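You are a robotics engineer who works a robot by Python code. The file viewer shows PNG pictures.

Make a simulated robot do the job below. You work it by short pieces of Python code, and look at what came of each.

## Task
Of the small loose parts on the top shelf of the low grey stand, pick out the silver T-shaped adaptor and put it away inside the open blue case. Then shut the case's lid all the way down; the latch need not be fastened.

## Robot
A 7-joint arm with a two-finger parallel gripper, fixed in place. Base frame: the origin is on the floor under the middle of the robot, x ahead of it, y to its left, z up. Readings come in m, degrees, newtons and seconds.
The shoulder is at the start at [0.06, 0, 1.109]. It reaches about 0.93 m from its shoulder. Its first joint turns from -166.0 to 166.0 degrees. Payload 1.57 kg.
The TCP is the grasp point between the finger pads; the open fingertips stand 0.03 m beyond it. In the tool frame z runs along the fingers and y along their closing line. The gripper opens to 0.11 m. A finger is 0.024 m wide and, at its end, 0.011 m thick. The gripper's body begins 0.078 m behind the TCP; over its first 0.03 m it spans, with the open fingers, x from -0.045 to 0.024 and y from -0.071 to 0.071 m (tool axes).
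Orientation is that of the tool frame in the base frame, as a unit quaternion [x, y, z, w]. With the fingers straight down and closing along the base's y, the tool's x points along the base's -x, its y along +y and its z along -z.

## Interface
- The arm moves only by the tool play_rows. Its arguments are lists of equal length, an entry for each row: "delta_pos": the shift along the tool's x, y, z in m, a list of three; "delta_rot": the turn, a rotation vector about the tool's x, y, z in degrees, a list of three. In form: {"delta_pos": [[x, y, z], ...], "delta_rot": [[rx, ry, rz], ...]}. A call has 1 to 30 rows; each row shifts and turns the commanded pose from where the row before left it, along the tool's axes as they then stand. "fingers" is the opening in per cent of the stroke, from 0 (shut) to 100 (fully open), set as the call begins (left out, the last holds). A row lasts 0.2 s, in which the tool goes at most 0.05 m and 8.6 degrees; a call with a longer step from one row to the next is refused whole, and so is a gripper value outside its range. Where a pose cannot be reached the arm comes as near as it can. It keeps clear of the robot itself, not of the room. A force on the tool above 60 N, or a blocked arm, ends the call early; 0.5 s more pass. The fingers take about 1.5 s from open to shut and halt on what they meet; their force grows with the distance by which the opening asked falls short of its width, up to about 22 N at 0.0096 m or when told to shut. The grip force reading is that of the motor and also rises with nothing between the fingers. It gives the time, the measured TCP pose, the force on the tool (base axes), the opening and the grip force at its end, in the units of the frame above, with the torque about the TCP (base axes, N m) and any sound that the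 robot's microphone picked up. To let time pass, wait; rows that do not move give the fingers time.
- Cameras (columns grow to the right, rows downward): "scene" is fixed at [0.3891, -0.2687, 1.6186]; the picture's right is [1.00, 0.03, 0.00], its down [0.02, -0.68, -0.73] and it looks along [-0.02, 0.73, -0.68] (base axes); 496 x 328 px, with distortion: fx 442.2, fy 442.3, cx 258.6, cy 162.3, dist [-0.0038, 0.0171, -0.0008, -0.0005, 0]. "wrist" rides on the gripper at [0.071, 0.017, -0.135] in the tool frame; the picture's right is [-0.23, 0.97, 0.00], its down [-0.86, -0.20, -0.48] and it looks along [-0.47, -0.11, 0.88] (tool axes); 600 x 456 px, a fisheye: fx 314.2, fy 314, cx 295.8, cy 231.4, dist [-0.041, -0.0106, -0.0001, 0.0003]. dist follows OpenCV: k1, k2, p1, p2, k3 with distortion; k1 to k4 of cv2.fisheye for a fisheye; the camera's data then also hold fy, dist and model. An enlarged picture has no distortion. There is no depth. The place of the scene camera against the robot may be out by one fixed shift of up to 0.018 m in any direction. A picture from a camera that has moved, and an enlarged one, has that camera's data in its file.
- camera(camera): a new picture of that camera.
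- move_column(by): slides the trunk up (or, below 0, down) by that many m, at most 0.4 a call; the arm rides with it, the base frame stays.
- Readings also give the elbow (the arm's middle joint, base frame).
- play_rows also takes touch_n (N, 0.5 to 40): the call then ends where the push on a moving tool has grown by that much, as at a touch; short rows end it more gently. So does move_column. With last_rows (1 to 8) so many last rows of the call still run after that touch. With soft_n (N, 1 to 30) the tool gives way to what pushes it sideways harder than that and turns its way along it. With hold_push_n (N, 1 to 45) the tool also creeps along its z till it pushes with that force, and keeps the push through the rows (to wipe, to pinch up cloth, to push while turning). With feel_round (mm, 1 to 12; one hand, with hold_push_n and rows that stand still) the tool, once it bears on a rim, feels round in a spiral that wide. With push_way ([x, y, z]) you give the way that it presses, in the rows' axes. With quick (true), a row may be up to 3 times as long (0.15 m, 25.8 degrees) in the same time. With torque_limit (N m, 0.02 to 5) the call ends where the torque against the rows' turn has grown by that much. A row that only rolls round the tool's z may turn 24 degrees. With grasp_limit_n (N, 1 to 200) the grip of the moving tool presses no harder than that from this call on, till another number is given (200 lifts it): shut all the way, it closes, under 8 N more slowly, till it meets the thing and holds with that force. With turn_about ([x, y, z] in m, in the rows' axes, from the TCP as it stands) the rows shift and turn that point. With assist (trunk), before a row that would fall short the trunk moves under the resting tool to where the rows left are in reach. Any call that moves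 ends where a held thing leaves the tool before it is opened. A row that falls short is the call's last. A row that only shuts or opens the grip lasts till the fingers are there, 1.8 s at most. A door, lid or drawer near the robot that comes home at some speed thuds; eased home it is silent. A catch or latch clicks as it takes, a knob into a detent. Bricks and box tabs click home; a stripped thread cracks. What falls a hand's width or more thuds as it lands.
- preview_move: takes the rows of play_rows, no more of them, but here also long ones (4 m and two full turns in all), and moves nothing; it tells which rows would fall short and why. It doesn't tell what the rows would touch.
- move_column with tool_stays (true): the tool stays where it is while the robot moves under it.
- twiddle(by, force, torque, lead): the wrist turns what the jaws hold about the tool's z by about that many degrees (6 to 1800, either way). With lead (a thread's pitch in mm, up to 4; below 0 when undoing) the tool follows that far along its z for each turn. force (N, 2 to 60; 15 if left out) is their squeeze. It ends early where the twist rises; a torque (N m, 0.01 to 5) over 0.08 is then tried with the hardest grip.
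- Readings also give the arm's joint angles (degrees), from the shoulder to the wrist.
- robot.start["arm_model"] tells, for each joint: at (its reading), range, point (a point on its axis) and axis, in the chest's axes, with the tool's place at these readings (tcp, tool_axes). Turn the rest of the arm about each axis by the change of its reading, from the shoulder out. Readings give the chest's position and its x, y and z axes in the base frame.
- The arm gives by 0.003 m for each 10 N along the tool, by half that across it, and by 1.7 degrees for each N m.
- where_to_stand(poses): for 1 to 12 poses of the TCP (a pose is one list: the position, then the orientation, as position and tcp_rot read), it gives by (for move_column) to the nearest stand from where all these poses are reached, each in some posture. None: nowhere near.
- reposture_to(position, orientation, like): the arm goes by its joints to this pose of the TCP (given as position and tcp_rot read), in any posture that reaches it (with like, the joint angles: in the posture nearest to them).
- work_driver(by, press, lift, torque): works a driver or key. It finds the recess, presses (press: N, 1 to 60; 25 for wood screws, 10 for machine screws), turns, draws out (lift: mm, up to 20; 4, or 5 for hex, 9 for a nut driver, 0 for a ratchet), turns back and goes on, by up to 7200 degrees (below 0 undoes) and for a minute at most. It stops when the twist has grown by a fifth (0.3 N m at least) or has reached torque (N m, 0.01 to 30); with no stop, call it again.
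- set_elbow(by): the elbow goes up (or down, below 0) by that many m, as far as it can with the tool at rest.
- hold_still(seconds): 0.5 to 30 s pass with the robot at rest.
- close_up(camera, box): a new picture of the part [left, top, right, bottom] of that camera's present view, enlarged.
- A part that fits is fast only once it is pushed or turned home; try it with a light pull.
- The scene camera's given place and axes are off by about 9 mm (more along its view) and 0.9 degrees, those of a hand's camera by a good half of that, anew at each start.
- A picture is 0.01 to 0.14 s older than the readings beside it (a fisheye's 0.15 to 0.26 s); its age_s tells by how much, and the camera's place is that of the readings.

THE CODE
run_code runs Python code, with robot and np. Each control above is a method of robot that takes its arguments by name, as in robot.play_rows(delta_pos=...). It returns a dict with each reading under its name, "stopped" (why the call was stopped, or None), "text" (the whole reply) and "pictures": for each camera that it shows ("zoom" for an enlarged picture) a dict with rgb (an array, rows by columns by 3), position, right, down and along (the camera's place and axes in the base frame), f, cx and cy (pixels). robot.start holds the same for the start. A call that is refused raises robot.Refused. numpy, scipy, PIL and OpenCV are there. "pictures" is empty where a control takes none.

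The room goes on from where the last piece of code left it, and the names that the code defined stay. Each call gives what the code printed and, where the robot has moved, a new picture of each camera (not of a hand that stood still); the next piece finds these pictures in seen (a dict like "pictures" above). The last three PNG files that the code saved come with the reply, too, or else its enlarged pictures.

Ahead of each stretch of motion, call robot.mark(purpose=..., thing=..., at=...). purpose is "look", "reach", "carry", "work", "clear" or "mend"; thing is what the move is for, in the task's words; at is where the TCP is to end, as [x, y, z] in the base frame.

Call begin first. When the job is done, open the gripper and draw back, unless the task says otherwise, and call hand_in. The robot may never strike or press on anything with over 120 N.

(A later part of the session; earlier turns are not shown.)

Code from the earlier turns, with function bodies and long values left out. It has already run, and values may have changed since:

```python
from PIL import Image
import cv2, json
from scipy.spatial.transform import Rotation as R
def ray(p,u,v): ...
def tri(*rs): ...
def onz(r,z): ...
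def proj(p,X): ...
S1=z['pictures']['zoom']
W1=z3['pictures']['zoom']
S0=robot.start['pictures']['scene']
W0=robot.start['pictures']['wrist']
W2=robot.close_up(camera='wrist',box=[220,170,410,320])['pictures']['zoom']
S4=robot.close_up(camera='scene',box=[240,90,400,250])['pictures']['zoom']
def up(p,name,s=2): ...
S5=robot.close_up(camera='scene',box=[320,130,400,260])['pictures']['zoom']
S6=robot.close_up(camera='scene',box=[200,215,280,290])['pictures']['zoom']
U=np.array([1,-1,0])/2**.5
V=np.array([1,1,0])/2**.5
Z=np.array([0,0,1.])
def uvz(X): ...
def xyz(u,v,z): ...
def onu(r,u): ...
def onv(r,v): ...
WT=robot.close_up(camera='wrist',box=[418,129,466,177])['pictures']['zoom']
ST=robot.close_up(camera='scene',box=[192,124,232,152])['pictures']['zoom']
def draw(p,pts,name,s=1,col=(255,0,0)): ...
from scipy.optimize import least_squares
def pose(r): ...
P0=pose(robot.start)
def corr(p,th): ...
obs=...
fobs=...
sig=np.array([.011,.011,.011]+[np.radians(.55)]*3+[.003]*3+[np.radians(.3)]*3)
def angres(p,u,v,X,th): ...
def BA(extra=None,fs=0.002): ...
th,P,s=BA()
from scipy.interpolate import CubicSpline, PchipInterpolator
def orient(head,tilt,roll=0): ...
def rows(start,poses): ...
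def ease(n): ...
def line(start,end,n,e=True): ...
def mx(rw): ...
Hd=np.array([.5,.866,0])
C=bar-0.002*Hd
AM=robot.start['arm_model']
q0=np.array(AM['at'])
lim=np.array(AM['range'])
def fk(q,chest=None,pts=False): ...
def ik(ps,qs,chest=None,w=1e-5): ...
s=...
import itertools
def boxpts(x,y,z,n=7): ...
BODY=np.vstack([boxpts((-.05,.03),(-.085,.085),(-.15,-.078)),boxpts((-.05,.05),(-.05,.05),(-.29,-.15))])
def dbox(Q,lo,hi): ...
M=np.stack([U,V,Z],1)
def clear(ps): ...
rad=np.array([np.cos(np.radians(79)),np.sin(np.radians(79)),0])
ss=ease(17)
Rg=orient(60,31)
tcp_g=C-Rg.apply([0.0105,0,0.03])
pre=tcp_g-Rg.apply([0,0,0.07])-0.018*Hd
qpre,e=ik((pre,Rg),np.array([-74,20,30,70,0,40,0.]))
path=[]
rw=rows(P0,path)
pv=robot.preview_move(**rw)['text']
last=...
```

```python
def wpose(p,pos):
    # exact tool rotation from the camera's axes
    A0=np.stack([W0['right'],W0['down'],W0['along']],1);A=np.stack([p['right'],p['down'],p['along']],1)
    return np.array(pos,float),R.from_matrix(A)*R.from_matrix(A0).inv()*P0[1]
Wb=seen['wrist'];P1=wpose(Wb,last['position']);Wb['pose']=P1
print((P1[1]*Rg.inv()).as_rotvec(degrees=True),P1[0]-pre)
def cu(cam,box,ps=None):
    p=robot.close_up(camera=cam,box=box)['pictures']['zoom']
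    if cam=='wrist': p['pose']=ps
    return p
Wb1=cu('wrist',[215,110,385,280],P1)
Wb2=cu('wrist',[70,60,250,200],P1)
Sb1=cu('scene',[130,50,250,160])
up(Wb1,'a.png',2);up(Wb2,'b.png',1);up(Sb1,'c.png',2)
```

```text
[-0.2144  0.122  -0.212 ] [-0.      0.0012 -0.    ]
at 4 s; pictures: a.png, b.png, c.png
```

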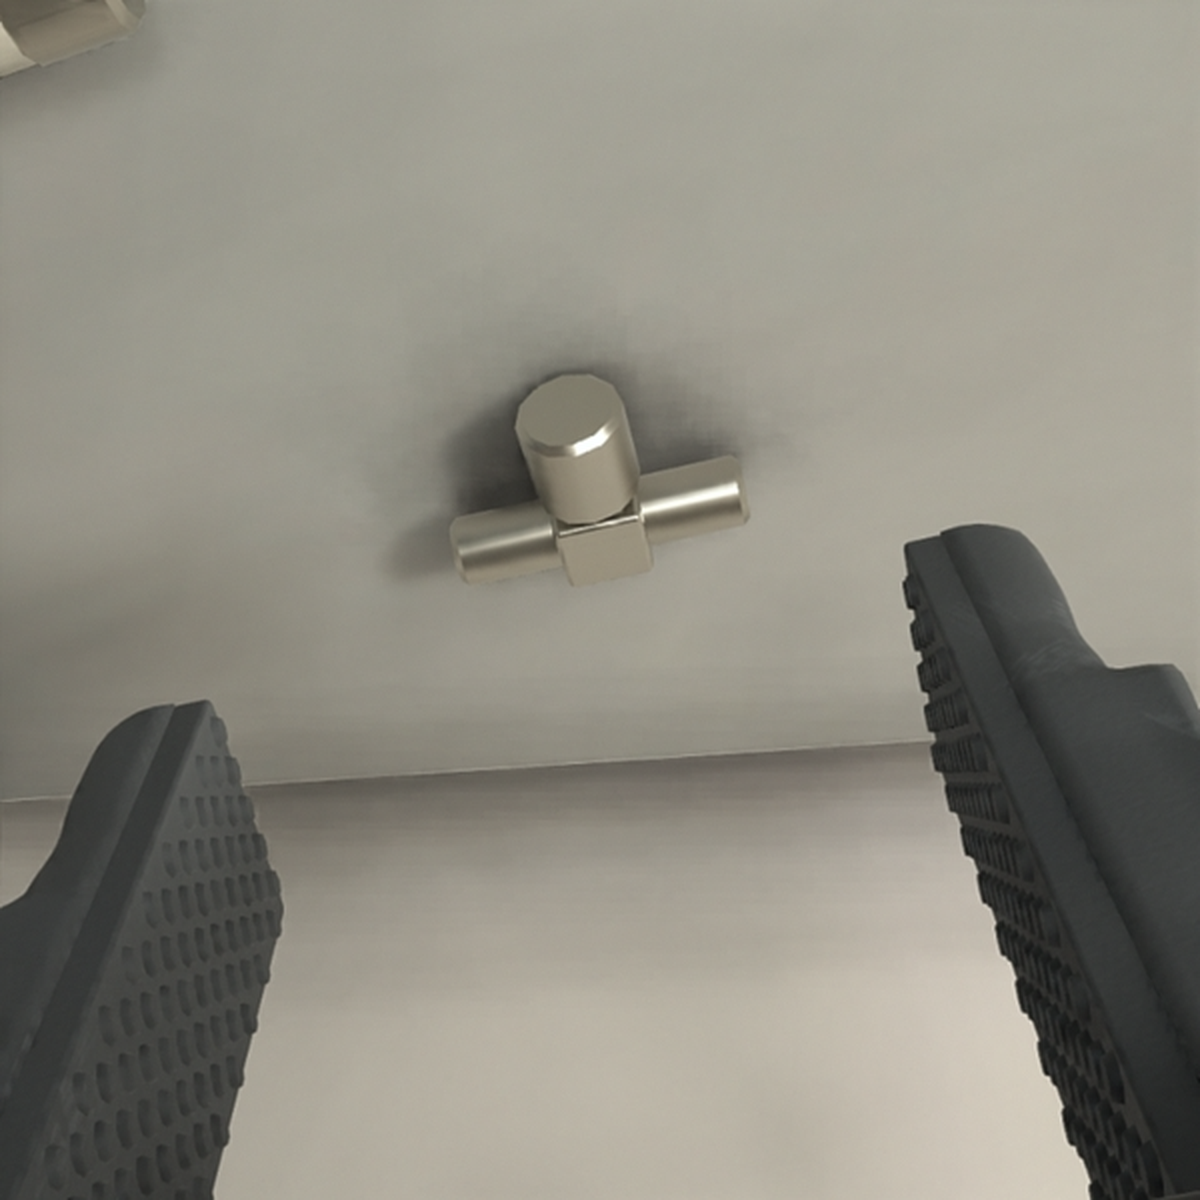

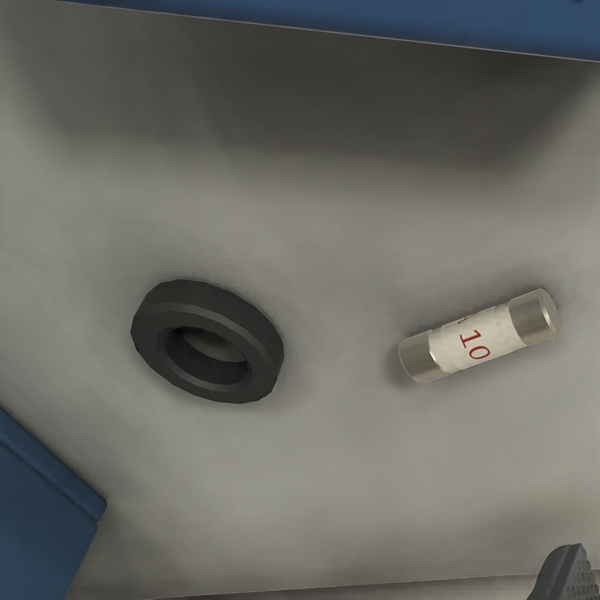

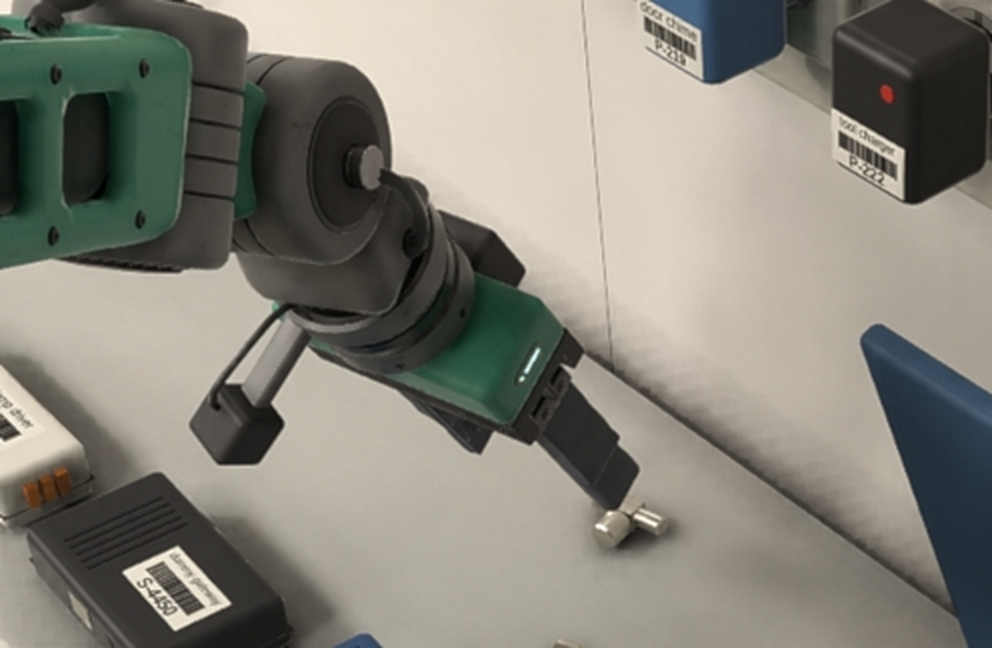

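```python
obs['Tcube'].append((Wb1,606/2-.25,551/2-.25))
obs['Tstem'].append((Wb1,570/2-.25,411/2-.25))
obs['ring'].append((Wb2,203,356))
obs['TbarR']=[(ST,644/2,357/2),(WT,264,396),(Wb1,455/2,551/2)]
obs['TbarL']=[(ST,378/2,246/2),(WT,341,255),(Wb1,745/2,488/2)]
obs['ten']=[(S1,187,171),(W1,182,323),(Wb2,475,346)]
hw=0.0321
fobs+=[(Wb1,209/2,700/2,P1,[.0105,-hw,.03]),(Wb1,281/2,915/2,P1,[-.0105,-hw,.03]),(Wb1,905/2,543/2,P1,[.0105,hw,.03])]
def BA(extra=None,fs=0.0007):
    names=list(obs)
    x0=np.concatenate([np.zeros(15)]+[tri(*[ray(*o) for o in obs[n]])[0] for n in names])
    def f(x):
        th=x[:12];fg=x[12:15];P=dict(zip(names,x[15:].reshape(-1,3)));r=[th/sig,fg/0.001]
        for n in names:
            for p,u,v in obs[n]:
                a,d=angres(p,u,v,P[n],th);r.append(a/np.hypot(0.0012,0.0007/d))
        for p,u,v,ps,t in fobs:
            a,n=angres(p,u,v,ps[0]+ps[1].apply(np.array(t)+np.sign(t)*fg),th);r.append(a*n/(fs if 'pose' in p else 0.002))
        r.append(np.array([P['FL'][2]-P['BL'][2],P['FL'][2]-P['FR'][2]])/0.002)
        if extra: r.append(extra(P))
        return np.concatenate(r)
    s=least_squares(f,x0,x_scale=0.01)
    return s.x[:12],dict(zip(names,s.x[15:].reshape(-1,3))),s
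def rep():
    print(th[:3],np.degrees(th[3:6]),th[6:9],np.degrees(th[9:]),s.x[12:15],s.cost)
    for n in P: print(n,P[n],uvz(P[n]),np.round(tri(*[ray(corr(p,th),u,v) for p,u,v in obs[n]])[1],4))
th,P,s=BA();rep()
print(P['TbarR']-P['TbarL'],np.linalg.norm(P['TbarR']-P['TbarL']))
d=np.linalg.norm(P['Tstem']-corr(Wb1,th)['position']);print('stem dia',112/2/Wb1['f']*d,'bar dia',70/2/Wb1['f']*np.linalg.norm(P['TbarL']-corr(Wb1,th)['position']))
```

```text
[ 0.0157 -0.0004  0.0036] [-0.4776 -0.9033 -0.0214] [ 0.0067  0.0011 -0.0065] [-0.3559  0.1178  0.3555] [ 0.0007 -0.      0.0005] 18.491247325376104
Tcube [0.2628 0.688  0.8071] [-0.3006  0.6723  0.8071] [0.0002 0.0003 0.0003]
Tstem [0.2513 0.6682 0.8025] [-0.2948  0.6502  0.8025] [0.0007 0.0006 0.0001]
ring [0.3182 0.5208 0.809 ] [-0.1433  0.5933  0.809 ] [0.0013 0.0013 0.0005]
FL [0.2764 0.3579 0.8609] [-0.0576  0.4485  0.8609] [0.0003 0.0003]
FLb [0.2753 0.3622 0.7969] [-0.0615  0.4507  0.7969] [0.0003 0.0003]
BL [0.4296 0.5148 0.8597] [-0.0603  0.6678  0.8597] [0.0007 0.0007]
FR [0.4816 0.1536 0.8595] [0.2319 0.4492 0.8595] [0.0001 0.0001]
red [0.3697 0.3592 0.823 ] [0.0074 0.5154 0.823 ] [0.0002 0.0002]
blue [0.3932 0.3882 0.8214] [0.0036 0.5525 0.8214] [0. 0.]
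gb [0.2325 0.6417 1.1574] [-0.2893  0.6182  1.1574] [0.0001 0.0001]
yb [0.1565 0.7154 1.1583] [-0.3952  0.6165  1.1583] [0.0007 0.0007]
n3 [0.2751 0.6854 1.1884] [-0.2901  0.6792  1.1884] [0.0002 0.0002]
post [-0.0456  1.0799  0.8078] [-0.7958  0.7314  0.8078] [0.0009 0.0009]
TbarR [0.28   0.6774 0.8018] [-0.281   0.677   0.8018] [0.0002 0.0004 0.0005]
TbarL [0.2453 0.6973 0.8023] [-0.3196  0.6665  0.8023] [0.0005 0.0005 0.0002]
ten [0.2618 0.576  0.8087] [-0.2222  0.5924  0.8087] [0.0002 0.0003 0.0005]
[ 0.0347 -0.0199 -0.0006] 0.03994721492434027
stem dia 0.01448923156532243 bar dia 0.009612262550488148
at 4 s; pictures: none, as the robot has not moved
```

```python
bar=(P['TbarR']+P['TbarL'])/2
C=bar-0.0015*Hd;C[2]=0.7965
tcp_g=C-Rg.apply([0.0115,0,0.0305])
near=tcp_g-Rg.apply([0,0,0.012])
print(tcp_g,clear((tcp_g,Rg)),clear((near,Rg)))
rw=rows((pre,Rg),line((pre,Rg),(near,Rg),7))
robot.mark(purpose='reach',thing='silver T-shaped adaptor',at=tcp_g.tolist())
last=robot.play_rows(**rw);print(last['text'],near)
P2=wpose(last['pictures']['wrist'],last['position']) if 'wrist' in last['pictures'] else pose(last)
Wc1=cu('wrist',[215,110,385,280],P2);Sc1=cu('scene',[180,110,245,160])
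a=draw(corr(Wc1,th),[P[k] for k in('Tcube','Tstem','TbarR','TbarL')],'a.png',2);up(Sc1,'b.png')
```

```text
[0.259  0.681  0.8286] 0.0311218813446799 0.029850610850016453
clock: 5.5
position: [0.2549, 0.6759, 0.8408]
tcp_rot: [-0.482, 0.835, 0.133, 0.23]
wrist_force: [0.3, -0.6, 0.5]
moment: [-0.02, -0.01, 0.02]
width: 0.0642
grip_force: 0.0
joint angles: [-78.2, 40.1, 35.1, 50.4, 10.2, 24.6, 11.6]
elbow: [0.1131, 0.257, 1.2352]
joints allow a turn about the tool's z of: [160.0, -180.0]
trunk travel left (down, up): [-0.516, 0.074]
chest position: [-0.0006, 0.0008, 1.1099]
chest axes: [[1.0, 0.0, 0.0], [0.0, 1.0, -0.0003], [0.0, 0.0003, 1.0]] [0.2559 0.6756 0.8389]
at 6 s; pictures: scene, wrist, a.png, b.png
```

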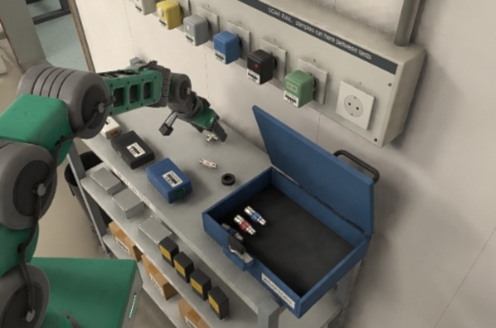

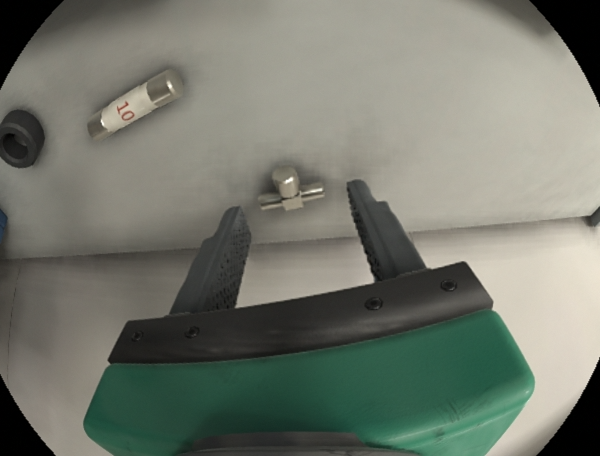

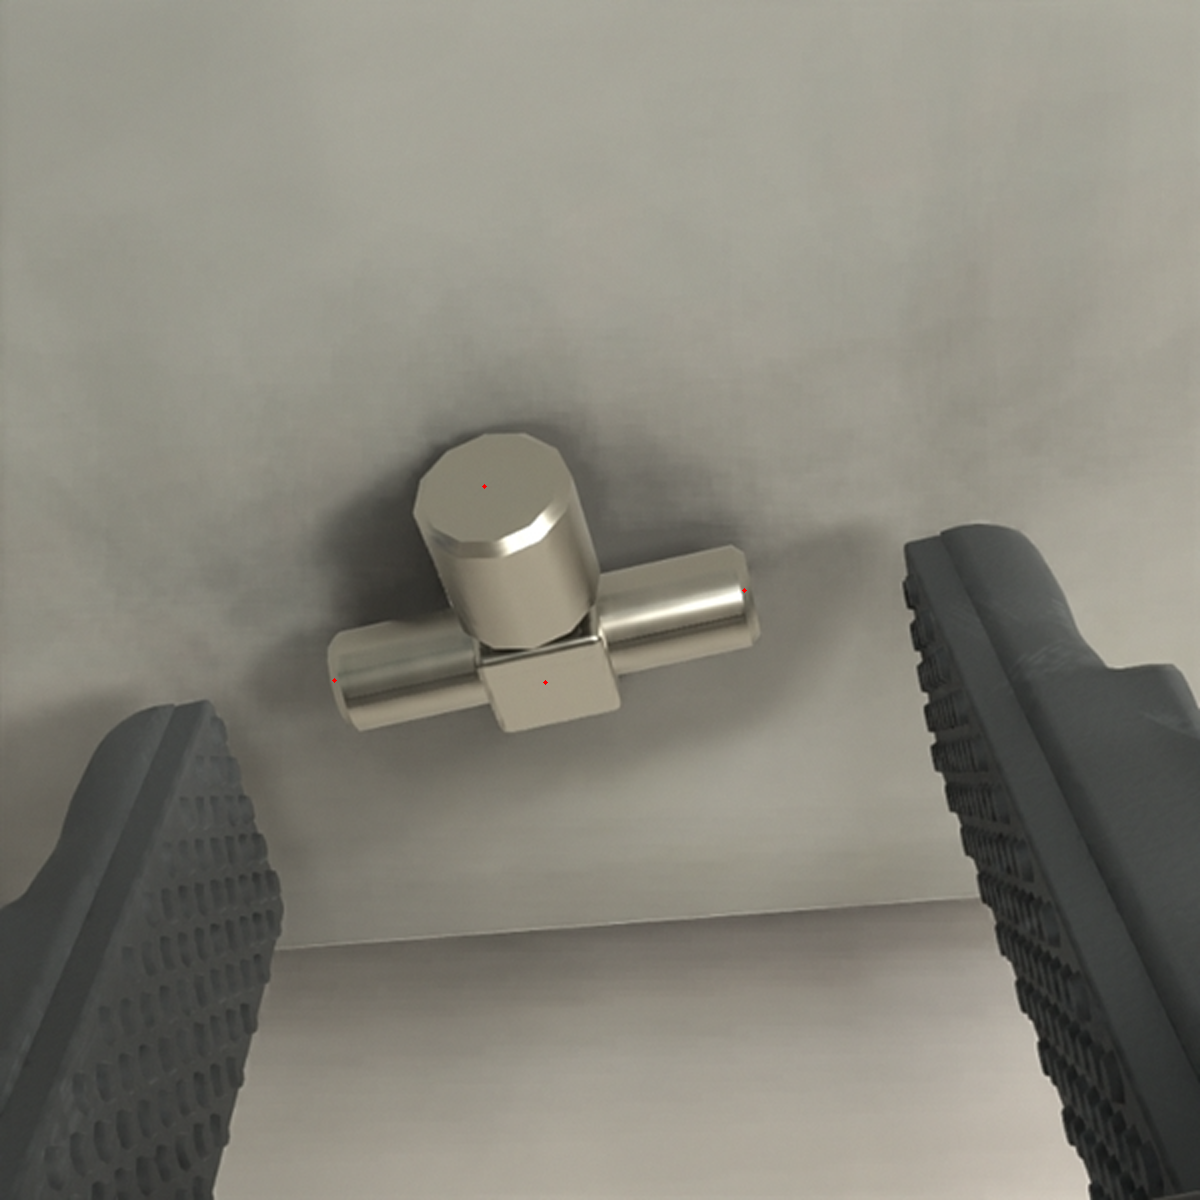

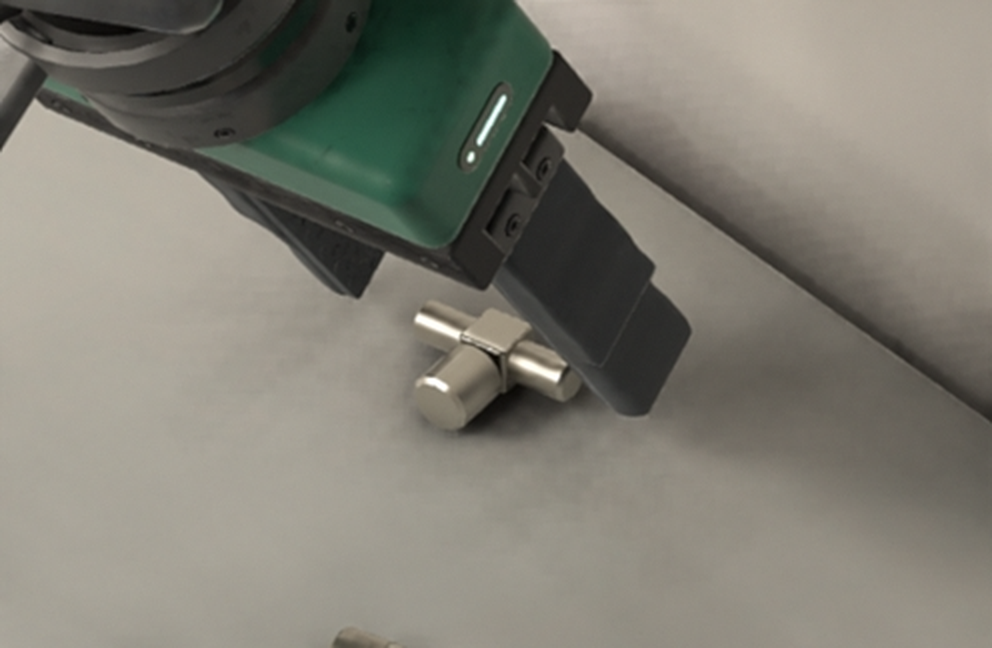

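```python
print(list(last['pictures']))
P2=wpose(seen['wrist'],last['position']);Wc1['pose']=P2
obs['Tcube'].append((Wc1,553/2-.25,686/2-.25));obs['Tstem'].append((Wc1,492/2-.25,487/2-.25))
obs['TbarR'].append((Wc1,336/2,682/2));obs['TbarL'].append((Wc1,754/2,594/2))
fobs+=[(Sc1,359/2,297/2,P2,[.0105,hw,.03])]
th,P,s=BA();rep()
bar=(P['TbarR']+P['TbarL'])/2
print('bar in tool',P2[1].inv().apply(bar-P2[0]))
tgt=bar-P2[1].apply([0.0070,0,0.0265])
print(tgt,tcp_g)
d=tgt-P2[0]
rw=rows((near,Rg),line((near,Rg),(near+d,Rg),5))
last=robot.play_rows(**rw,touch_n=3);print(last['text'])
print('bar in tool',pose(last)[1].inv().apply(bar-pose(last)[0]))
```

```text
[]
[0.0158 0.0007 0.0028] [-0.4562 -0.9297  0.0286] [ 0.0065  0.0007 -0.0059] [-0.4187  0.1093  0.2896] [ 0.0007 -0.0002  0.0006] 19.61056283561706
Tcube [0.2625 0.6882 0.8074] [-0.301   0.6723  0.8074] [0.0002 0.0004 0.0006 0.0003]
Tstem [0.2511 0.6686 0.8026] [-0.2952  0.6503  0.8026] [0.0007 0.0007 0.0003 0.0003]
ring [0.318  0.5213 0.8093] [-0.1438  0.5935  0.8093] [0.0013 0.0013 0.0005]
FL [0.2764 0.3585 0.8611] [-0.058   0.4489  0.8611] [0.0003 0.0003]
FLb [0.2753 0.3628 0.7971] [-0.0619  0.4512  0.7971] [0.0004 0.0004]
BL [0.4293 0.5154 0.86  ] [-0.0609  0.668   0.86  ] [0.0007 0.0007]
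FR [0.4816 0.1547 0.8596] [0.2311 0.4499 0.8596] [0.0001 0.0001]
red [0.3695 0.3599 0.8232] [0.0068 0.5158 0.8232] [0.0002 0.0002]
blue [0.3931 0.3889 0.8216] [0.003  0.5529 0.8216] [0. 0.]
gb [0.2322 0.6414 1.1576] [-0.2894  0.6178  1.1576] [0.0001 0.0001]
yb [0.1562 0.715  1.1584] [-0.3951  0.616   1.1584] [0.0007 0.0007]
n3 [0.2747 0.6851 1.1885] [-0.2902  0.6787  1.1885] [0.0003 0.0003]
post [-0.0461  1.0803  0.8077] [-0.7965  0.7313  0.8077] [0.0009 0.0009]
TbarR [0.2798 0.6776 0.802 ] [-0.2813  0.677   0.802 ] [0.0003 0.0005 0.0007 0.0001]
TbarL [0.2449 0.6975 0.8027] [-0.32    0.6664  0.8027] [0.0005 0.0005 0.0003 0.0006]
ten [0.2616 0.5762 0.8091] [-0.2225  0.5924  0.8091] [0.0002 0.0003 0.0004]
bar in tool [ 0.0078 -0.0006  0.0401]
[0.2586 0.681  0.8287] [0.259  0.681  0.8286]
clock: 7.0
position: [0.2587, 0.6795, 0.8315]
tcp_rot: [-0.481, 0.835, 0.133, 0.23]
wrist_force: [0.0, -0.9, 1.1]
moment: [-0.06, 0.0, -0.03]
width: 0.0642
grip_force: 0.1
joint angles: [-77.9, 42.1, 34.5, 49.0, 10.1, 24.4, 11.5]
elbow: [0.1153, 0.2586, 1.2268]
joints allow a turn about the tool's z of: [160.0, -180.0]
trunk travel left (down, up): [-0.516, 0.074]
chest position: [-0.0007, 0.0006, 1.1099]
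chest axes: [[1.0, 0.0, 0.0001], [0.0, 1.0, -0.0001], [-0.0001, 0.0001, 1.0]]
stopped in row 5: the force on the tool changed by as much as was asked; the commanded pose now lies on the row's line, as far along as the tool got
bar in tool [0.0074 0.0009 0.0296]
at 7 s; pictures: scene, wrist
```

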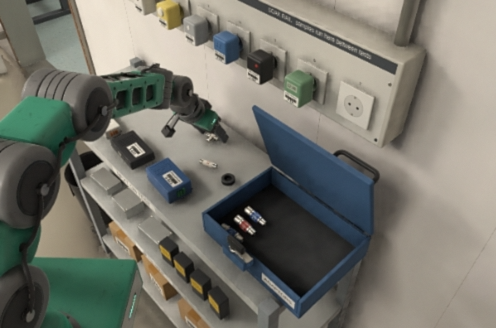

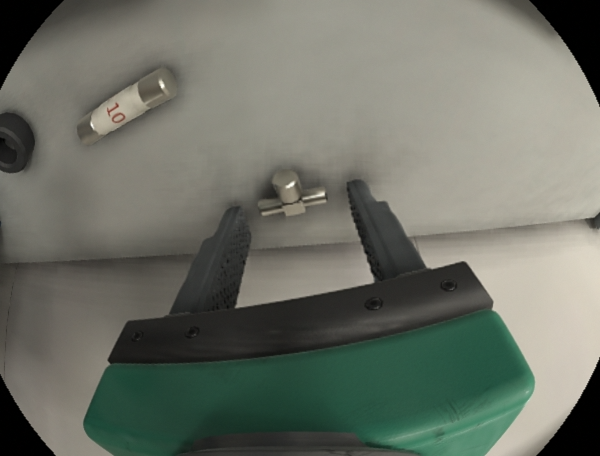

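```python
P3=wpose(seen['wrist'],last['position'])
Wd1=cu('wrist',[215,110,385,280],P3);Sd1=cu('scene',[190,118,235,154])
up(Wd1,'a.png',2);up(Sd1,'b.png')
```

```text
at 7 s; pictures: a.png, b.png
```

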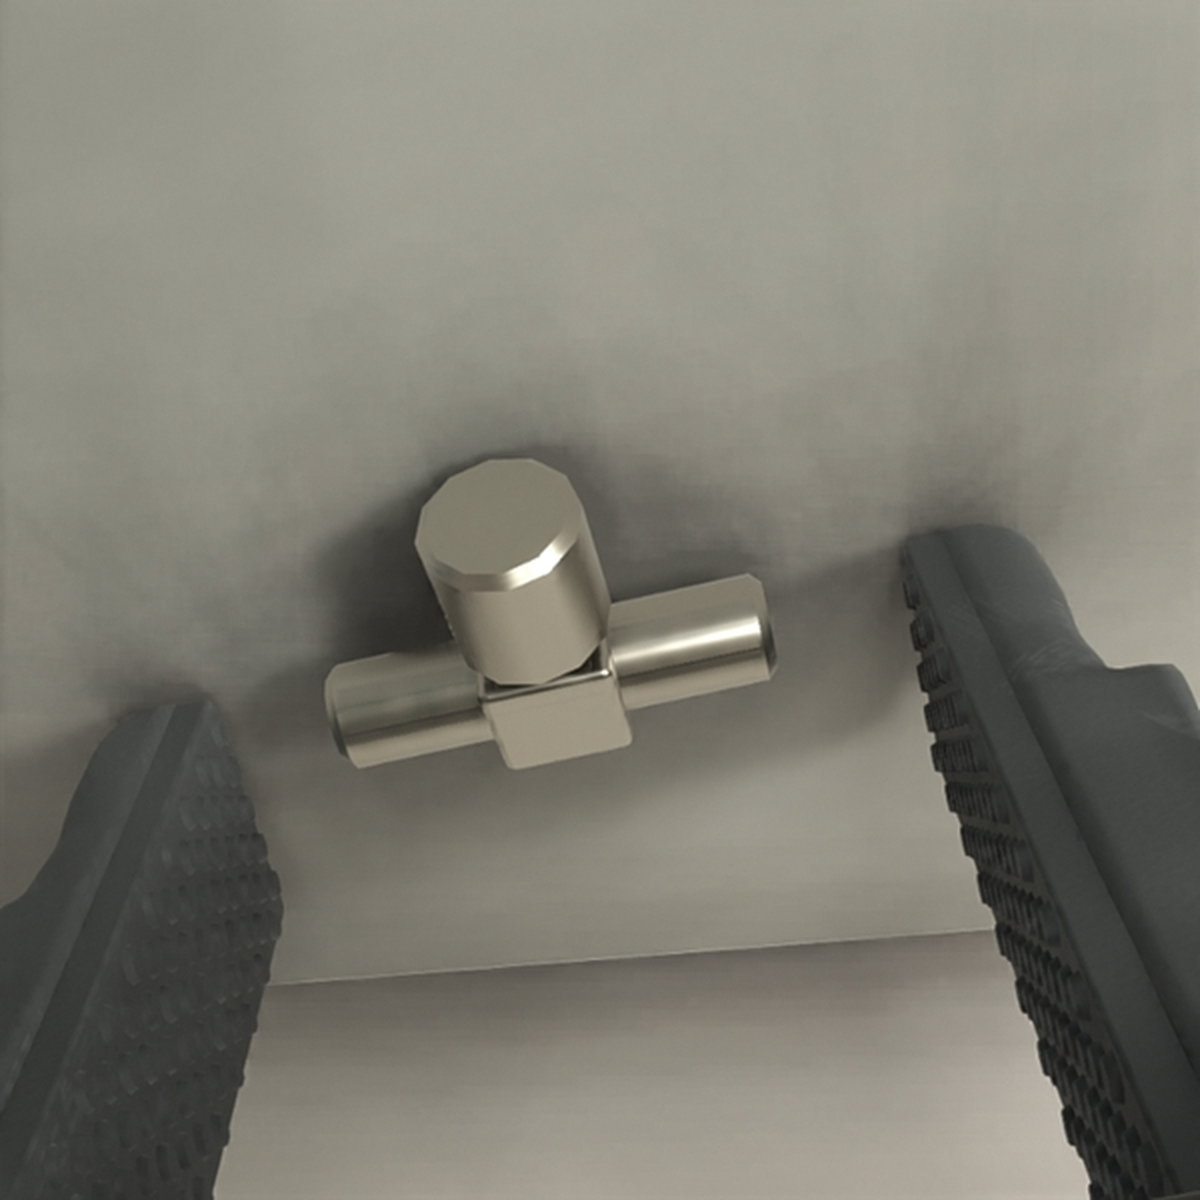

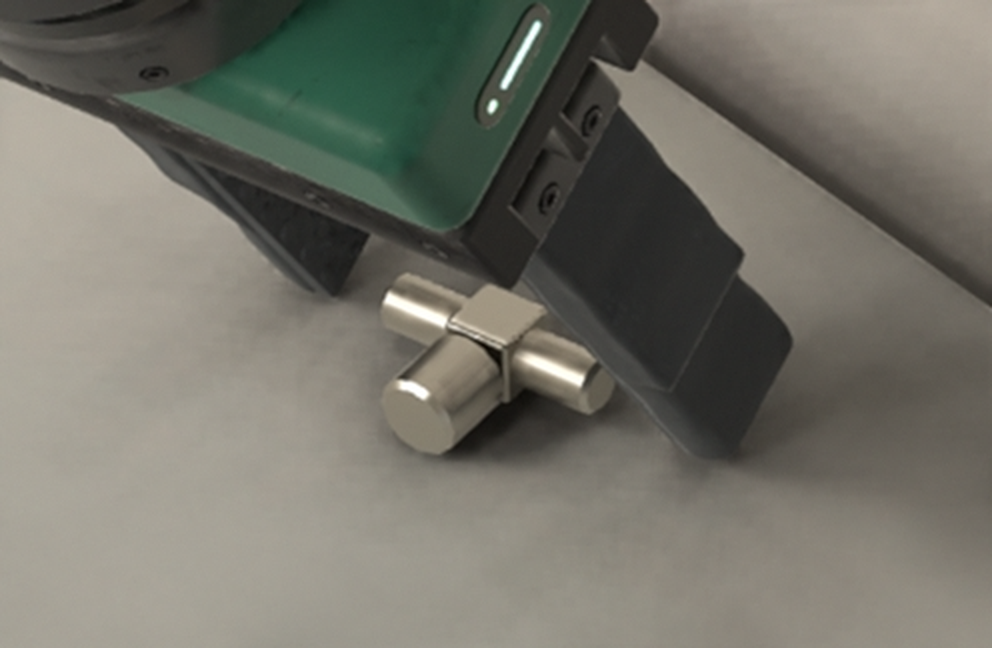

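```python
last=robot.play_rows(delta_pos=[[0,0,0]],delta_rot=[[0,0,0]],fingers=0,grasp_limit_n=14);print(last['text'])
We1=cu('wrist',[215,110,385,280],pose(last));Se1=cu('scene',[190,118,235,154])
up(We1,'a.png',1);up(Se1,'b.png')
```

```text
clock: 9.0
position: [0.2589, 0.6794, 0.8315]
tcp_rot: [-0.481, 0.835, 0.133, 0.23]
wrist_force: [-0.2, -0.2, 1.2]
mean force: [-0.16, -0.17, 0.55]
moment: [0.04, 0.03, -0.01]
width: 0.0395
grip_force: 12.5
joint angles: [-77.9, 42.1, 34.5, 49.0, 10.0, 24.4, 11.5]
elbow: [0.1153, 0.2586, 1.2268]
joints allow a turn about the tool's z of: [160.0, -180.0]
trunk travel left (down, up): [-0.516, 0.074]
chest position: [-0.0007, 0.0007, 1.1099]
chest axes: [[1.0, 0.0, 0.0001], [0.0, 1.0, -0.0001], [-0.0001, 0.0001, 1.0]]
at 9 s; pictures: scene, wrist, a.png, b.png
```

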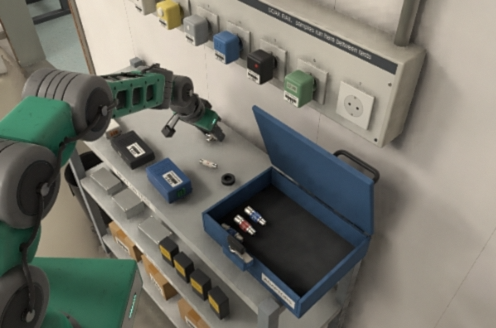

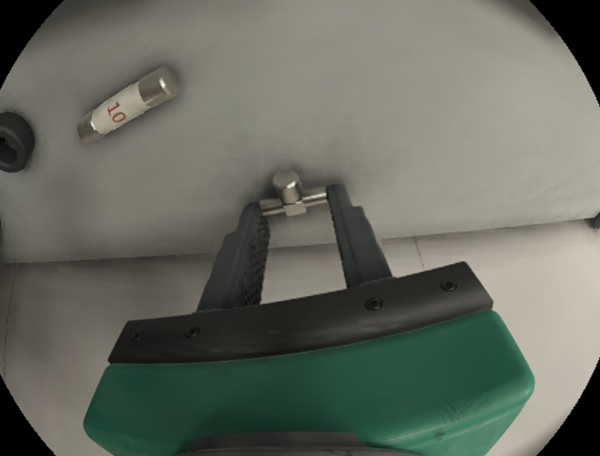

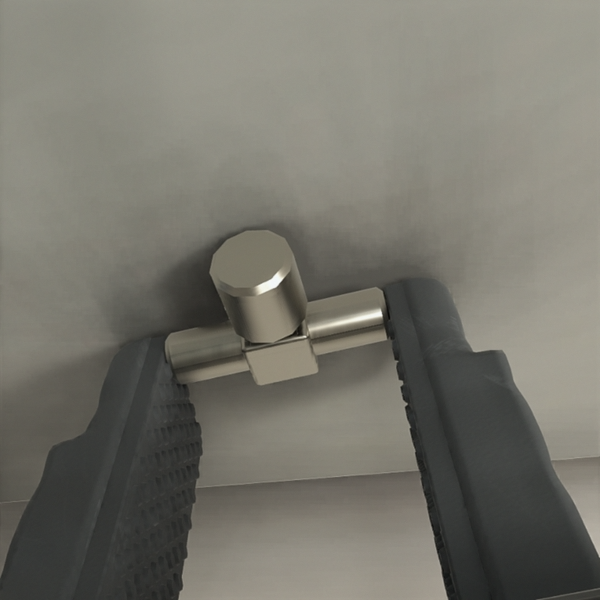

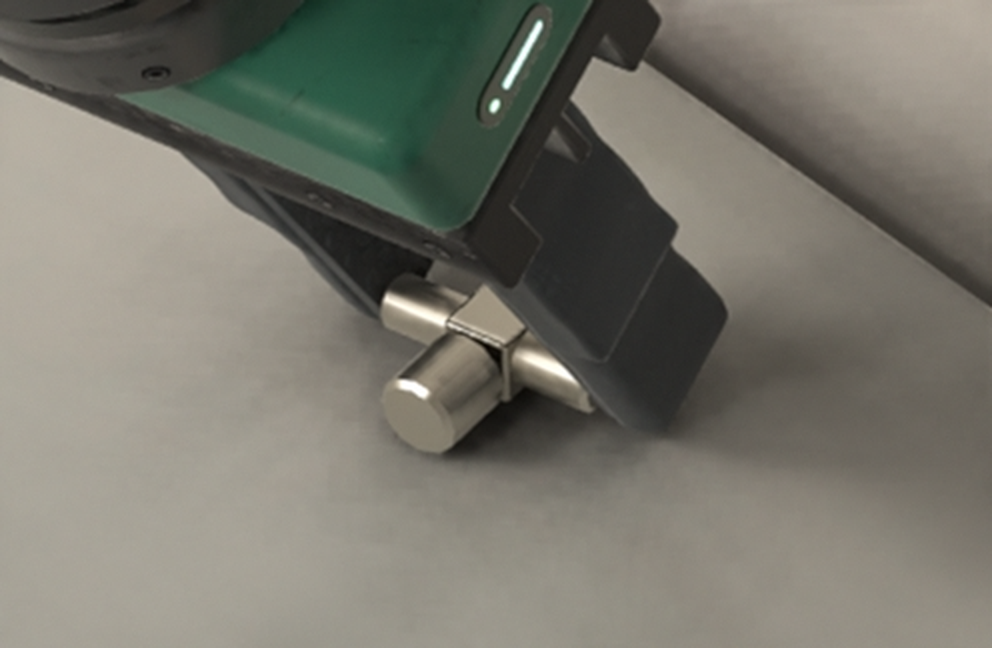

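```python
c=lambda p,u,v: ray(corr(p,th),u,v)
print('BR',uvz(onz(c(S5,548/2,535/2),0.860)))
print('lid TL',uvz(onu(c(S4,111,36),-0.060)),'lid BL',uvz(onu(c(S4,150,149),-0.060)))
print('lid TR in',uvz(onu(c(S5,546/2,268/2),0.231)),'out',uvz(onu(c(S5,565/2,255/2),0.231)),'lid BR',uvz(onu(c(S5,548/2,525/2),0.231)))
for v in (0.64,0.65,0.66,0.67,0.68): print('handle',uvz(onv(c(S5,400/2,104/2),v)),uvz(onv(c(S5,585/2,213/2),v)))
print('rail corner',uvz(onv(c(S5,597/2,88/2),0.679)),uvz(onv(c(S0,1213/3,190/3),0.679)))
print('green plug',uvz(onv(c(S0,895/3,322/3),0.617)),uvz(onv(c(S0,897/3,255/3),0.617)))
print('floor BL',uvz(onv(c(S5,55/2,267/2),0.661)),uvz(onu(c(S5,55/2,267/2),-0.054)))
print('latch',uvz(tri(c(S6,400/2,178/2),c(W2,140,296))[0]),uvz(tri(c(S6,525/2,282/2),c(W2,111,350))[0]))
for n,(u,v) in dict(a=(715/2,82/2),b=(620/2,165/2)).items(): print('att end',uvz(onz(c(S6,u,v),0.815)))
print('blue box top',uvz(tri(c(S0,173,178),c(W0,351,140))[0]))
```

```text
BR [0.2348 0.6705 0.86  ]
lid TL [-0.06    0.5999  1.0737] lid BL [-0.06    0.666   0.8715]
lid TR in [0.231  0.6085 1.0666] out [0.231  0.6202 1.0649] lid BR [0.231  0.6763 0.858 ]
handle [0.1411 0.64   1.0643] [0.2247 0.64   1.0678]
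handle [0.135  0.65   1.0541] [0.2201 0.65   1.0576]
handle [0.1288 0.66   1.0438] [0.2155 0.66   1.0474]
handle [0.1227 0.67   1.0336] [0.2109 0.67   1.0372]
handle [0.1165 0.68   1.0233] [0.2062 0.68   1.027 ]
rail corner [0.1978 0.679  1.0863] [0.1989 0.679  1.2622]
green plug [0.0469 0.617  1.1254] [0.0435 0.617  1.1732]
floor BL [-0.0522  0.661   0.8103] [-0.054   0.6629  0.8076]
latch [0.0456 0.436  0.8919] [0.0898 0.4374 0.8961]
att end [0.0334 0.5559 0.815 ]
att end [0.0362 0.5186 0.815 ]
blue box top [-0.2075  0.4725  0.8434]
at 9 s; pictures: none, as the robot has not moved
```

```python
def spline(wps,n,k=0.33):
    ps=np.array([w[0] for w in wps]);rs=R.concatenate([w[1] for w in wps])
    d=[0]
    for i in range(1,len(wps)): d.append(d[-1]+max(np.linalg.norm(ps[i]-ps[i-1]),k*(rs[i]*rs[i-1].inv()).magnitude()))
    d=np.array(d)/d[-1]
    cs=PchipInterpolator(d,ps@M);rv=PchipInterpolator(d,(rs[0].inv()*rs).as_rotvec())
    return [(M@cs(s),rs[0]*R.from_rotvec(rv(s))) for s in ease(n)]
BODY=np.vstack([boxpts((-.05,.03),(-.08,.08),(-.135,-.078)),boxpts((-.07,.0),(-.03,.03),(-.16,-.09)),boxpts((-.045,.045),(-.045,.045),(-.29,-.135)),boxpts((.055,.098),(-.003,.038),(-.17,-.125),4)])
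def fing(w): return np.vstack([boxpts((-.012,.012),(sg*w/2,sg*(w/2+.011)),(.01,.031),4) for sg in(-1,1)]+[boxpts((-.013,.013),(sg*w/2,sg*(w/2+.02)),(-.078,.012),5) for sg in(-1,1)])
HV,HZ=0.671,0.862
def tolid(Q,a):
    a=np.radians(a);dv=Q[:,1]-HV;dz=Q[:,2]-HZ
    return np.stack([Q[:,0],-dv*np.cos(a)+dz*np.sin(a),dv*np.sin(a)+dz*np.cos(a)],1)
def clears(ps,w=0.04,a=72):
    Q=(ps[0]+ps[1].apply(np.vstack([BODY,fing(w)])))@M
    walls=min(dbox(Q,lo,hi) for lo,hi in [([-.06,.449,.79],[-.053,.67,.862]),([.226,.449,.79],[.234,.67,.862]),([-.06,.449,.79],[.234,.456,.862])])
    return np.round([dbox(Q,[-.6,.612,1.12],[.05,.7,1.19]),dbox(Q,[-.6,.672,1.085],[.2,.76,1.27]),dbox(tolid(Q,a),[-.06,0,0],[.234,.22,.012]),walls,dbox(Q,[.04,.42,.8],[.125,.45,.897])],3)
Rp=orient(37,22)
corner=xyz(0.145,0.555,0.809)
tcp_p=corner-Rp.apply([0.0115,0,0.0315])
P3=pose(last)
wps=[(P3[0],Rg),(P3[0]+0.035*Z-0.018*Hd,Rg),(xyz(-0.235,0.57,0.92),orient(59,30)),(xyz(-0.07,0.525,0.945),orient(50,27)),(xyz(0.09,0.525,0.935),orient(40,23)),(tcp_p+0.05*Z-0.006*V-0.004*U,Rp),(tcp_p+0.012*Z,Rp)]
path=spline(wps,24)
cl=np.array([clears(ps) for ps in path])
for ps,k in zip(path,cl): print(uvz(ps[0]),k)
rw=rows((P3[0],Rg),path);print(mx(rw))
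pv=robot.preview_move(**rw)['text'];print(pv)
if 'every row is in reach' in pv and cl.min()>0.015:
    robot.mark(purpose='carry',thing='silver T-shaped adaptor',at=tcp_p.tolist())
    last=robot.play_rows(**rw);print(last['text'],path[-1][0])
```

```text
[-0.2973  0.6623  0.8345] [0.047 0.08  0.144 0.145 0.277]
[-0.2967  0.6589  0.843 ] [0.045 0.074 0.144 0.146 0.276]
[-0.295   0.6529  0.8557] [0.044 0.065 0.142 0.148 0.274]
[-0.2918  0.6437  0.8694] [0.044 0.06  0.14  0.15  0.27 ]
[-0.2846  0.6285  0.8835] [0.051 0.064 0.136 0.149 0.262]
[-0.2716  0.6077  0.8982] [0.052 0.074 0.127 0.147 0.248]
[-0.2533  0.5852  0.9115] [0.053 0.086 0.113 0.142 0.229]
[-0.2321  0.5683  0.921 ] [0.061 0.096 0.097 0.137 0.208]
[-0.2055  0.5553  0.9285] [0.068 0.103 0.079 0.116 0.185]
[-0.1724  0.543   0.9354] [0.075 0.112 0.061 0.092 0.159]
[-0.135   0.5329  0.9408] [0.08  0.12  0.06  0.064 0.135]
[-0.0965  0.5265  0.9442] [0.084 0.125 0.056 0.05  0.116]
[-0.0596  0.525   0.945 ] [0.085 0.126 0.056 0.052 0.098]
[-0.022   0.525   0.9442] [0.084 0.126 0.055 0.049 0.079]
[0.0152 0.525  0.9424] [0.084 0.125 0.055 0.06  0.074]
[0.0496 0.525  0.9398] [0.082 0.123 0.053 0.082 0.071]
[0.0792 0.525  0.9365] [0.08  0.122 0.052 0.079 0.069]
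[0.1045 0.5276 0.9301] [0.082 0.12  0.05  0.078 0.07 ]
[0.1271 0.538  0.914 ] [0.087 0.115 0.044 0.07  0.076]
[0.1396 0.5466 0.8965] [0.096 0.113 0.04  0.051 0.073]
[0.1429 0.5504 0.8811] [0.105 0.115 0.042 0.043 0.063]
[0.1444 0.5525 0.8672] [0.108 0.119 0.044 0.04  0.049]
[0.1448 0.5536 0.8578] [0.111 0.121 0.046 0.039 0.04 ]
[0.1448 0.5539 0.8545] [0.112 0.123 0.046 0.039 0.037]
(np.float64(0.03923888700354799), np.float64(2.5575702402357874))
every row is in reach
clock: 14.1
position: [0.4945, 0.2872, 0.856]
tcp_rot: [-0.312, 0.931, 0.06, 0.179]
wrist_force: [-0.7, 0.6, 0.1]
moment: [0.02, -0.01, 0.0]
width: 0.0395
grip_force: 12.5
joint angles: [-32.5, 4.7, 46.9, 86.9, -1.9, 19.7, -3.7]
elbow: [0.1923, 0.0869, 1.3328]
joints allow a turn about the tool's z of: [170.0, -160.0]
trunk travel left (down, up): [-0.516, 0.074]
chest position: [-0.0006, 0.0007, 1.1099]
chest axes: [[1.0, 0.0, 0.0], [0.0, 1.0, -0.0001], [0.0, 0.0001, 1.0]] [0.4941 0.2892 0.8545]
at 14 s; pictures: scene, wrist
```

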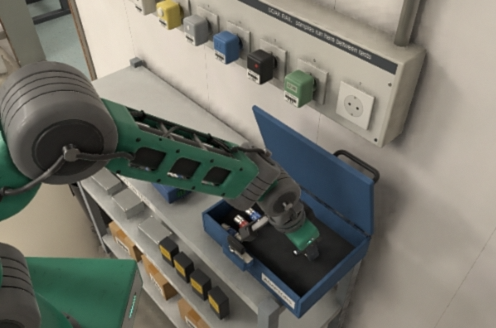

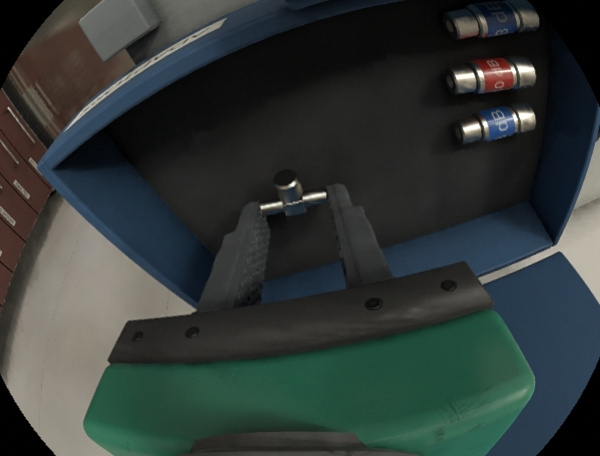

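```python
Wf=seen['wrist'];P4=wpose(Wf,last['position']);Wf['pose']=P4
Wf1=cu('wrist',[490,180,590,280],P4);Wf2=cu('wrist',[20,110,130,220],P4);Wf3=cu('wrist',[430,30,560,160],P4)
Image.fromarray(np.hstack([Wf1['rgb'],Wf2['rgb']])).save('a.png');up(Wf3,'b.png',1)
st=path[-1]
rw=rows(st,[(st[0]-Z*d,Rp) for d in np.cumsum([.004,.004,.003,.002,.002,.002,.002,.002])])
last=robot.play_rows(**rw,touch_n=2.5);print(last['text'])
```

```text
clock: 15.6
position: [0.4957, 0.2886, 0.8446]
tcp_rot: [-0.312, 0.931, 0.061, 0.179]
wrist_force: [0.1, -0.7, 0.8]
moment: [0.02, 0.01, 0.01]
width: 0.0395
grip_force: 12.6
joint angles: [-32.5, 6.0, 47.4, 86.3, -1.9, 18.6, -3.7]
elbow: [0.1978, 0.086, 1.3262]
joints allow a turn about the tool's z of: [170.0, -160.0]
trunk travel left (down, up): [-0.516, 0.074]
chest position: [-0.0006, 0.0006, 1.1099]
chest axes: [[1.0, 0.0, 0.0], [0.0, 1.0, -0.0001], [0.0, 0.0001, 1.0]]
stopped in row 5: the force on the tool changed by as much as was asked; the commanded pose now lies on the row's line, as far along as the tool got
at 16 s; pictures: scene, wrist, a.png, b.png
```

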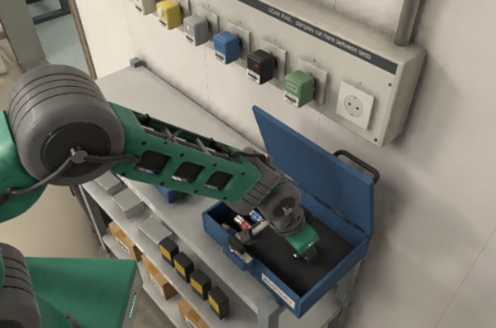

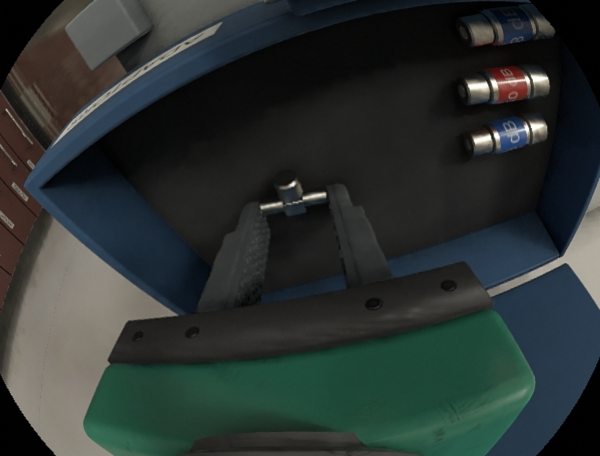

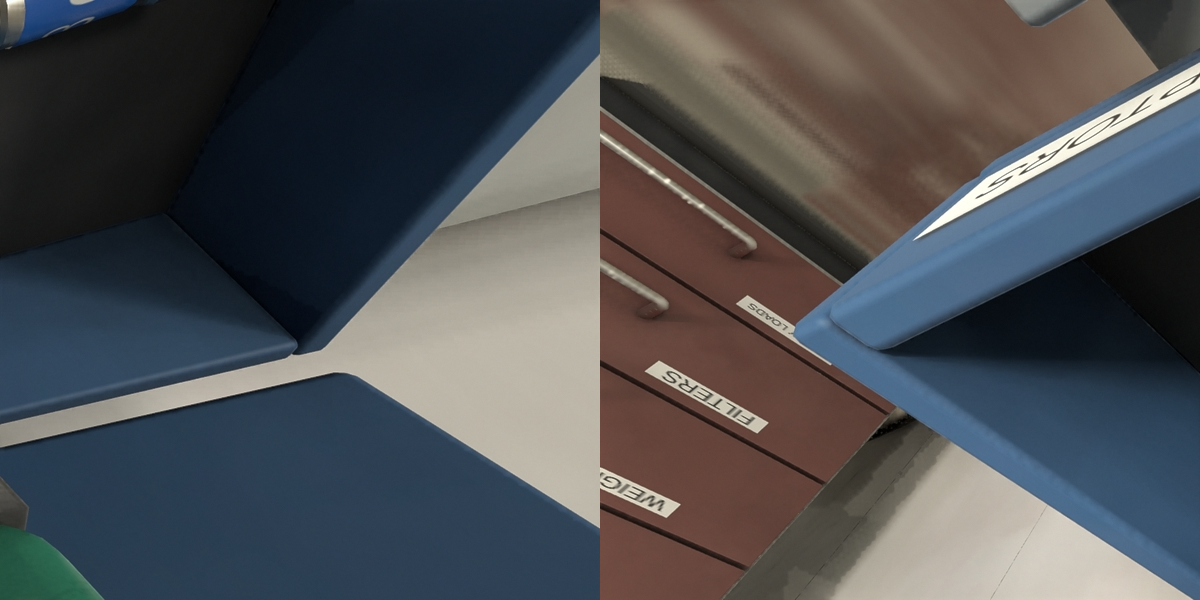

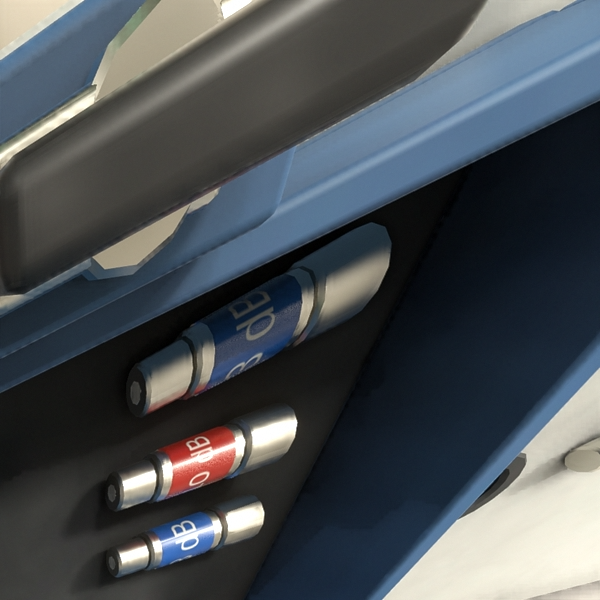

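```python
P5=pose(last)
robot.mark(purpose='clear',thing='silver T-shaped adaptor',at=(P5[0]+0.12*Z-0.025*V).tolist())
last=robot.play_rows(delta_pos=[[0,0,0]],delta_rot=[[0,0,0]],fingers=50);print(last['text'])
obs['BL'].append((Wf1,322,350));obs['FR'].append((Wf2,193,330))
obs['floorBL']=[(S5,55/2,267/2),(Wf1,166,213)]
obs['lidBL']=[(S5,53/2,168/2),(Wf1,348,373)]
obs['redend']=[(S6,620/2,165/2),(Wf3,112,493)]
obs['blueend']=[(S6,713/2,82/2),(Wf3,111,564)]
th,P,s=BA();rep()
Sh=cu('scene',[325,138,390,190])
up(Sh,'a.png')
pts=[P1[0]+P1[1].apply([x,y,z_]) for x in (-.045,-.06) for y in (-.02,) for z_ in (-.108,-.15)]
im=draw(corr(Sb1,th),pts,None,2)
for q in proj(corr(Sb1,th),np.array([P1[0]+P1[1].apply([x,-.071,z_]) for x in (-.03,.024) for z_ in (-.078,-.12)])): cv2.circle(im,(int(q[0]*2),int(q[1]*2)),3,(255,255,0),-1)
Image.fromarray(im).save('b.png')
Sg=cu('scene',[240,170,340,275]);up(Sg,'c.png')
```

```text
clock: 16.3
position: [0.4957, 0.2887, 0.8444]
tcp_rot: [-0.312, 0.931, 0.061, 0.179]
wrist_force: [-0.1, -0.2, 1.3]
mean force: [0.21, -0.02, 0.2]
moment: [-0.01, 0.03, -0.02]
width: 0.0553
grip_force: 0.1
joint angles: [-32.5, 6.0, 47.4, 86.3, -1.9, 18.6, -3.7]
elbow: [0.1978, 0.086, 1.3262]
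joints allow a turn about the tool's z of: [170.0, -160.0]
trunk travel left (down, up): [-0.516, 0.074]
chest position: [-0.0006, 0.0006, 1.1099]
chest axes: [[1.0, 0.0, 0.0], [0.0, 1.0, -0.0001], [0.0, 0.0001, 1.0]]
[ 0.0176 -0.0038  0.0019] [-0.3357 -0.6974 -0.051 ] [ 0.0066  0.0013 -0.0069] [-0.3525  0.219   0.4875] [0.0008 0.0001 0.0007] 22.426925085936137
Tcube [0.2621 0.6874 0.8078] [-0.3008  0.6714  0.8078] [0.0002 0.0004 0.0006 0.0005]
Tstem [0.2506 0.6679 0.803 ] [-0.2951  0.6495  0.803 ] [0.0008 0.0007 0.0003 0.0005]
ring [0.3175 0.5203 0.8092] [-0.1434  0.5924  0.8092] [0.0012 0.0013 0.0004]
FL [0.2757 0.3574 0.8604] [-0.0578  0.4477  0.8604] [0.0004 0.0004]
FLb [0.2744 0.3617 0.7962] [-0.0618  0.4498  0.7962] [0.0004 0.0004]
BL [0.4286 0.5141 0.8593] [-0.0605  0.6666  0.8593] [0.0011 0.0004 0.0009]
FR [0.4809 0.152  0.8591] [0.2326 0.4475 0.8591] [0.0003 0.0009 0.0008]
red [0.369  0.3586 0.8221] [0.0074 0.5145 0.8221] [0.0003 0.0003]
blue [0.3926 0.3875 0.8206] [0.0036 0.5516 0.8206] [0. 0.]
gb [0.2328 0.6415 1.1576] [-0.289   0.6182  1.1576] [0. 0.]
yb [0.1567 0.7147 1.159 ] [-0.3946  0.6162  1.159 ] [0.0006 0.0006]
n3 [0.2756 0.6851 1.1884] [-0.2896  0.6793  1.1884] [0.0004 0.0004]
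post [-0.044   1.0735  0.8144] [-0.7902  0.7279  0.8144] [0.0008 0.0008]
TbarR [0.2793 0.6768 0.8023] [-0.2811  0.6761  0.8023] [0.0002 0.0004 0.0007 0.0002]
TbarL [0.2445 0.6967 0.8033] [-0.3198  0.6655  0.8033] [0.0005 0.0007 0.0003 0.0008]
ten [0.2611 0.5755 0.8091] [-0.2223  0.5916  0.8091] [0.0004 0.0002 0.0006]
floorBL [0.4292 0.5063 0.8066] [-0.0545  0.6615  0.8066] [0.0007 0.0007]
lidBL [0.428  0.5159 0.8664] [-0.0621  0.6675  0.8664] [0.0005 0.0005]
redend [0.3918 0.343  0.8078] [0.0345 0.5195 0.8078] [0.0006 0.0006]
blueend [0.4161 0.3675 0.8134] [0.0344 0.5541 0.8134] [0.0005 0.0005]
at 16 s; pictures: scene, wrist, a.png, b.png, c.png
```

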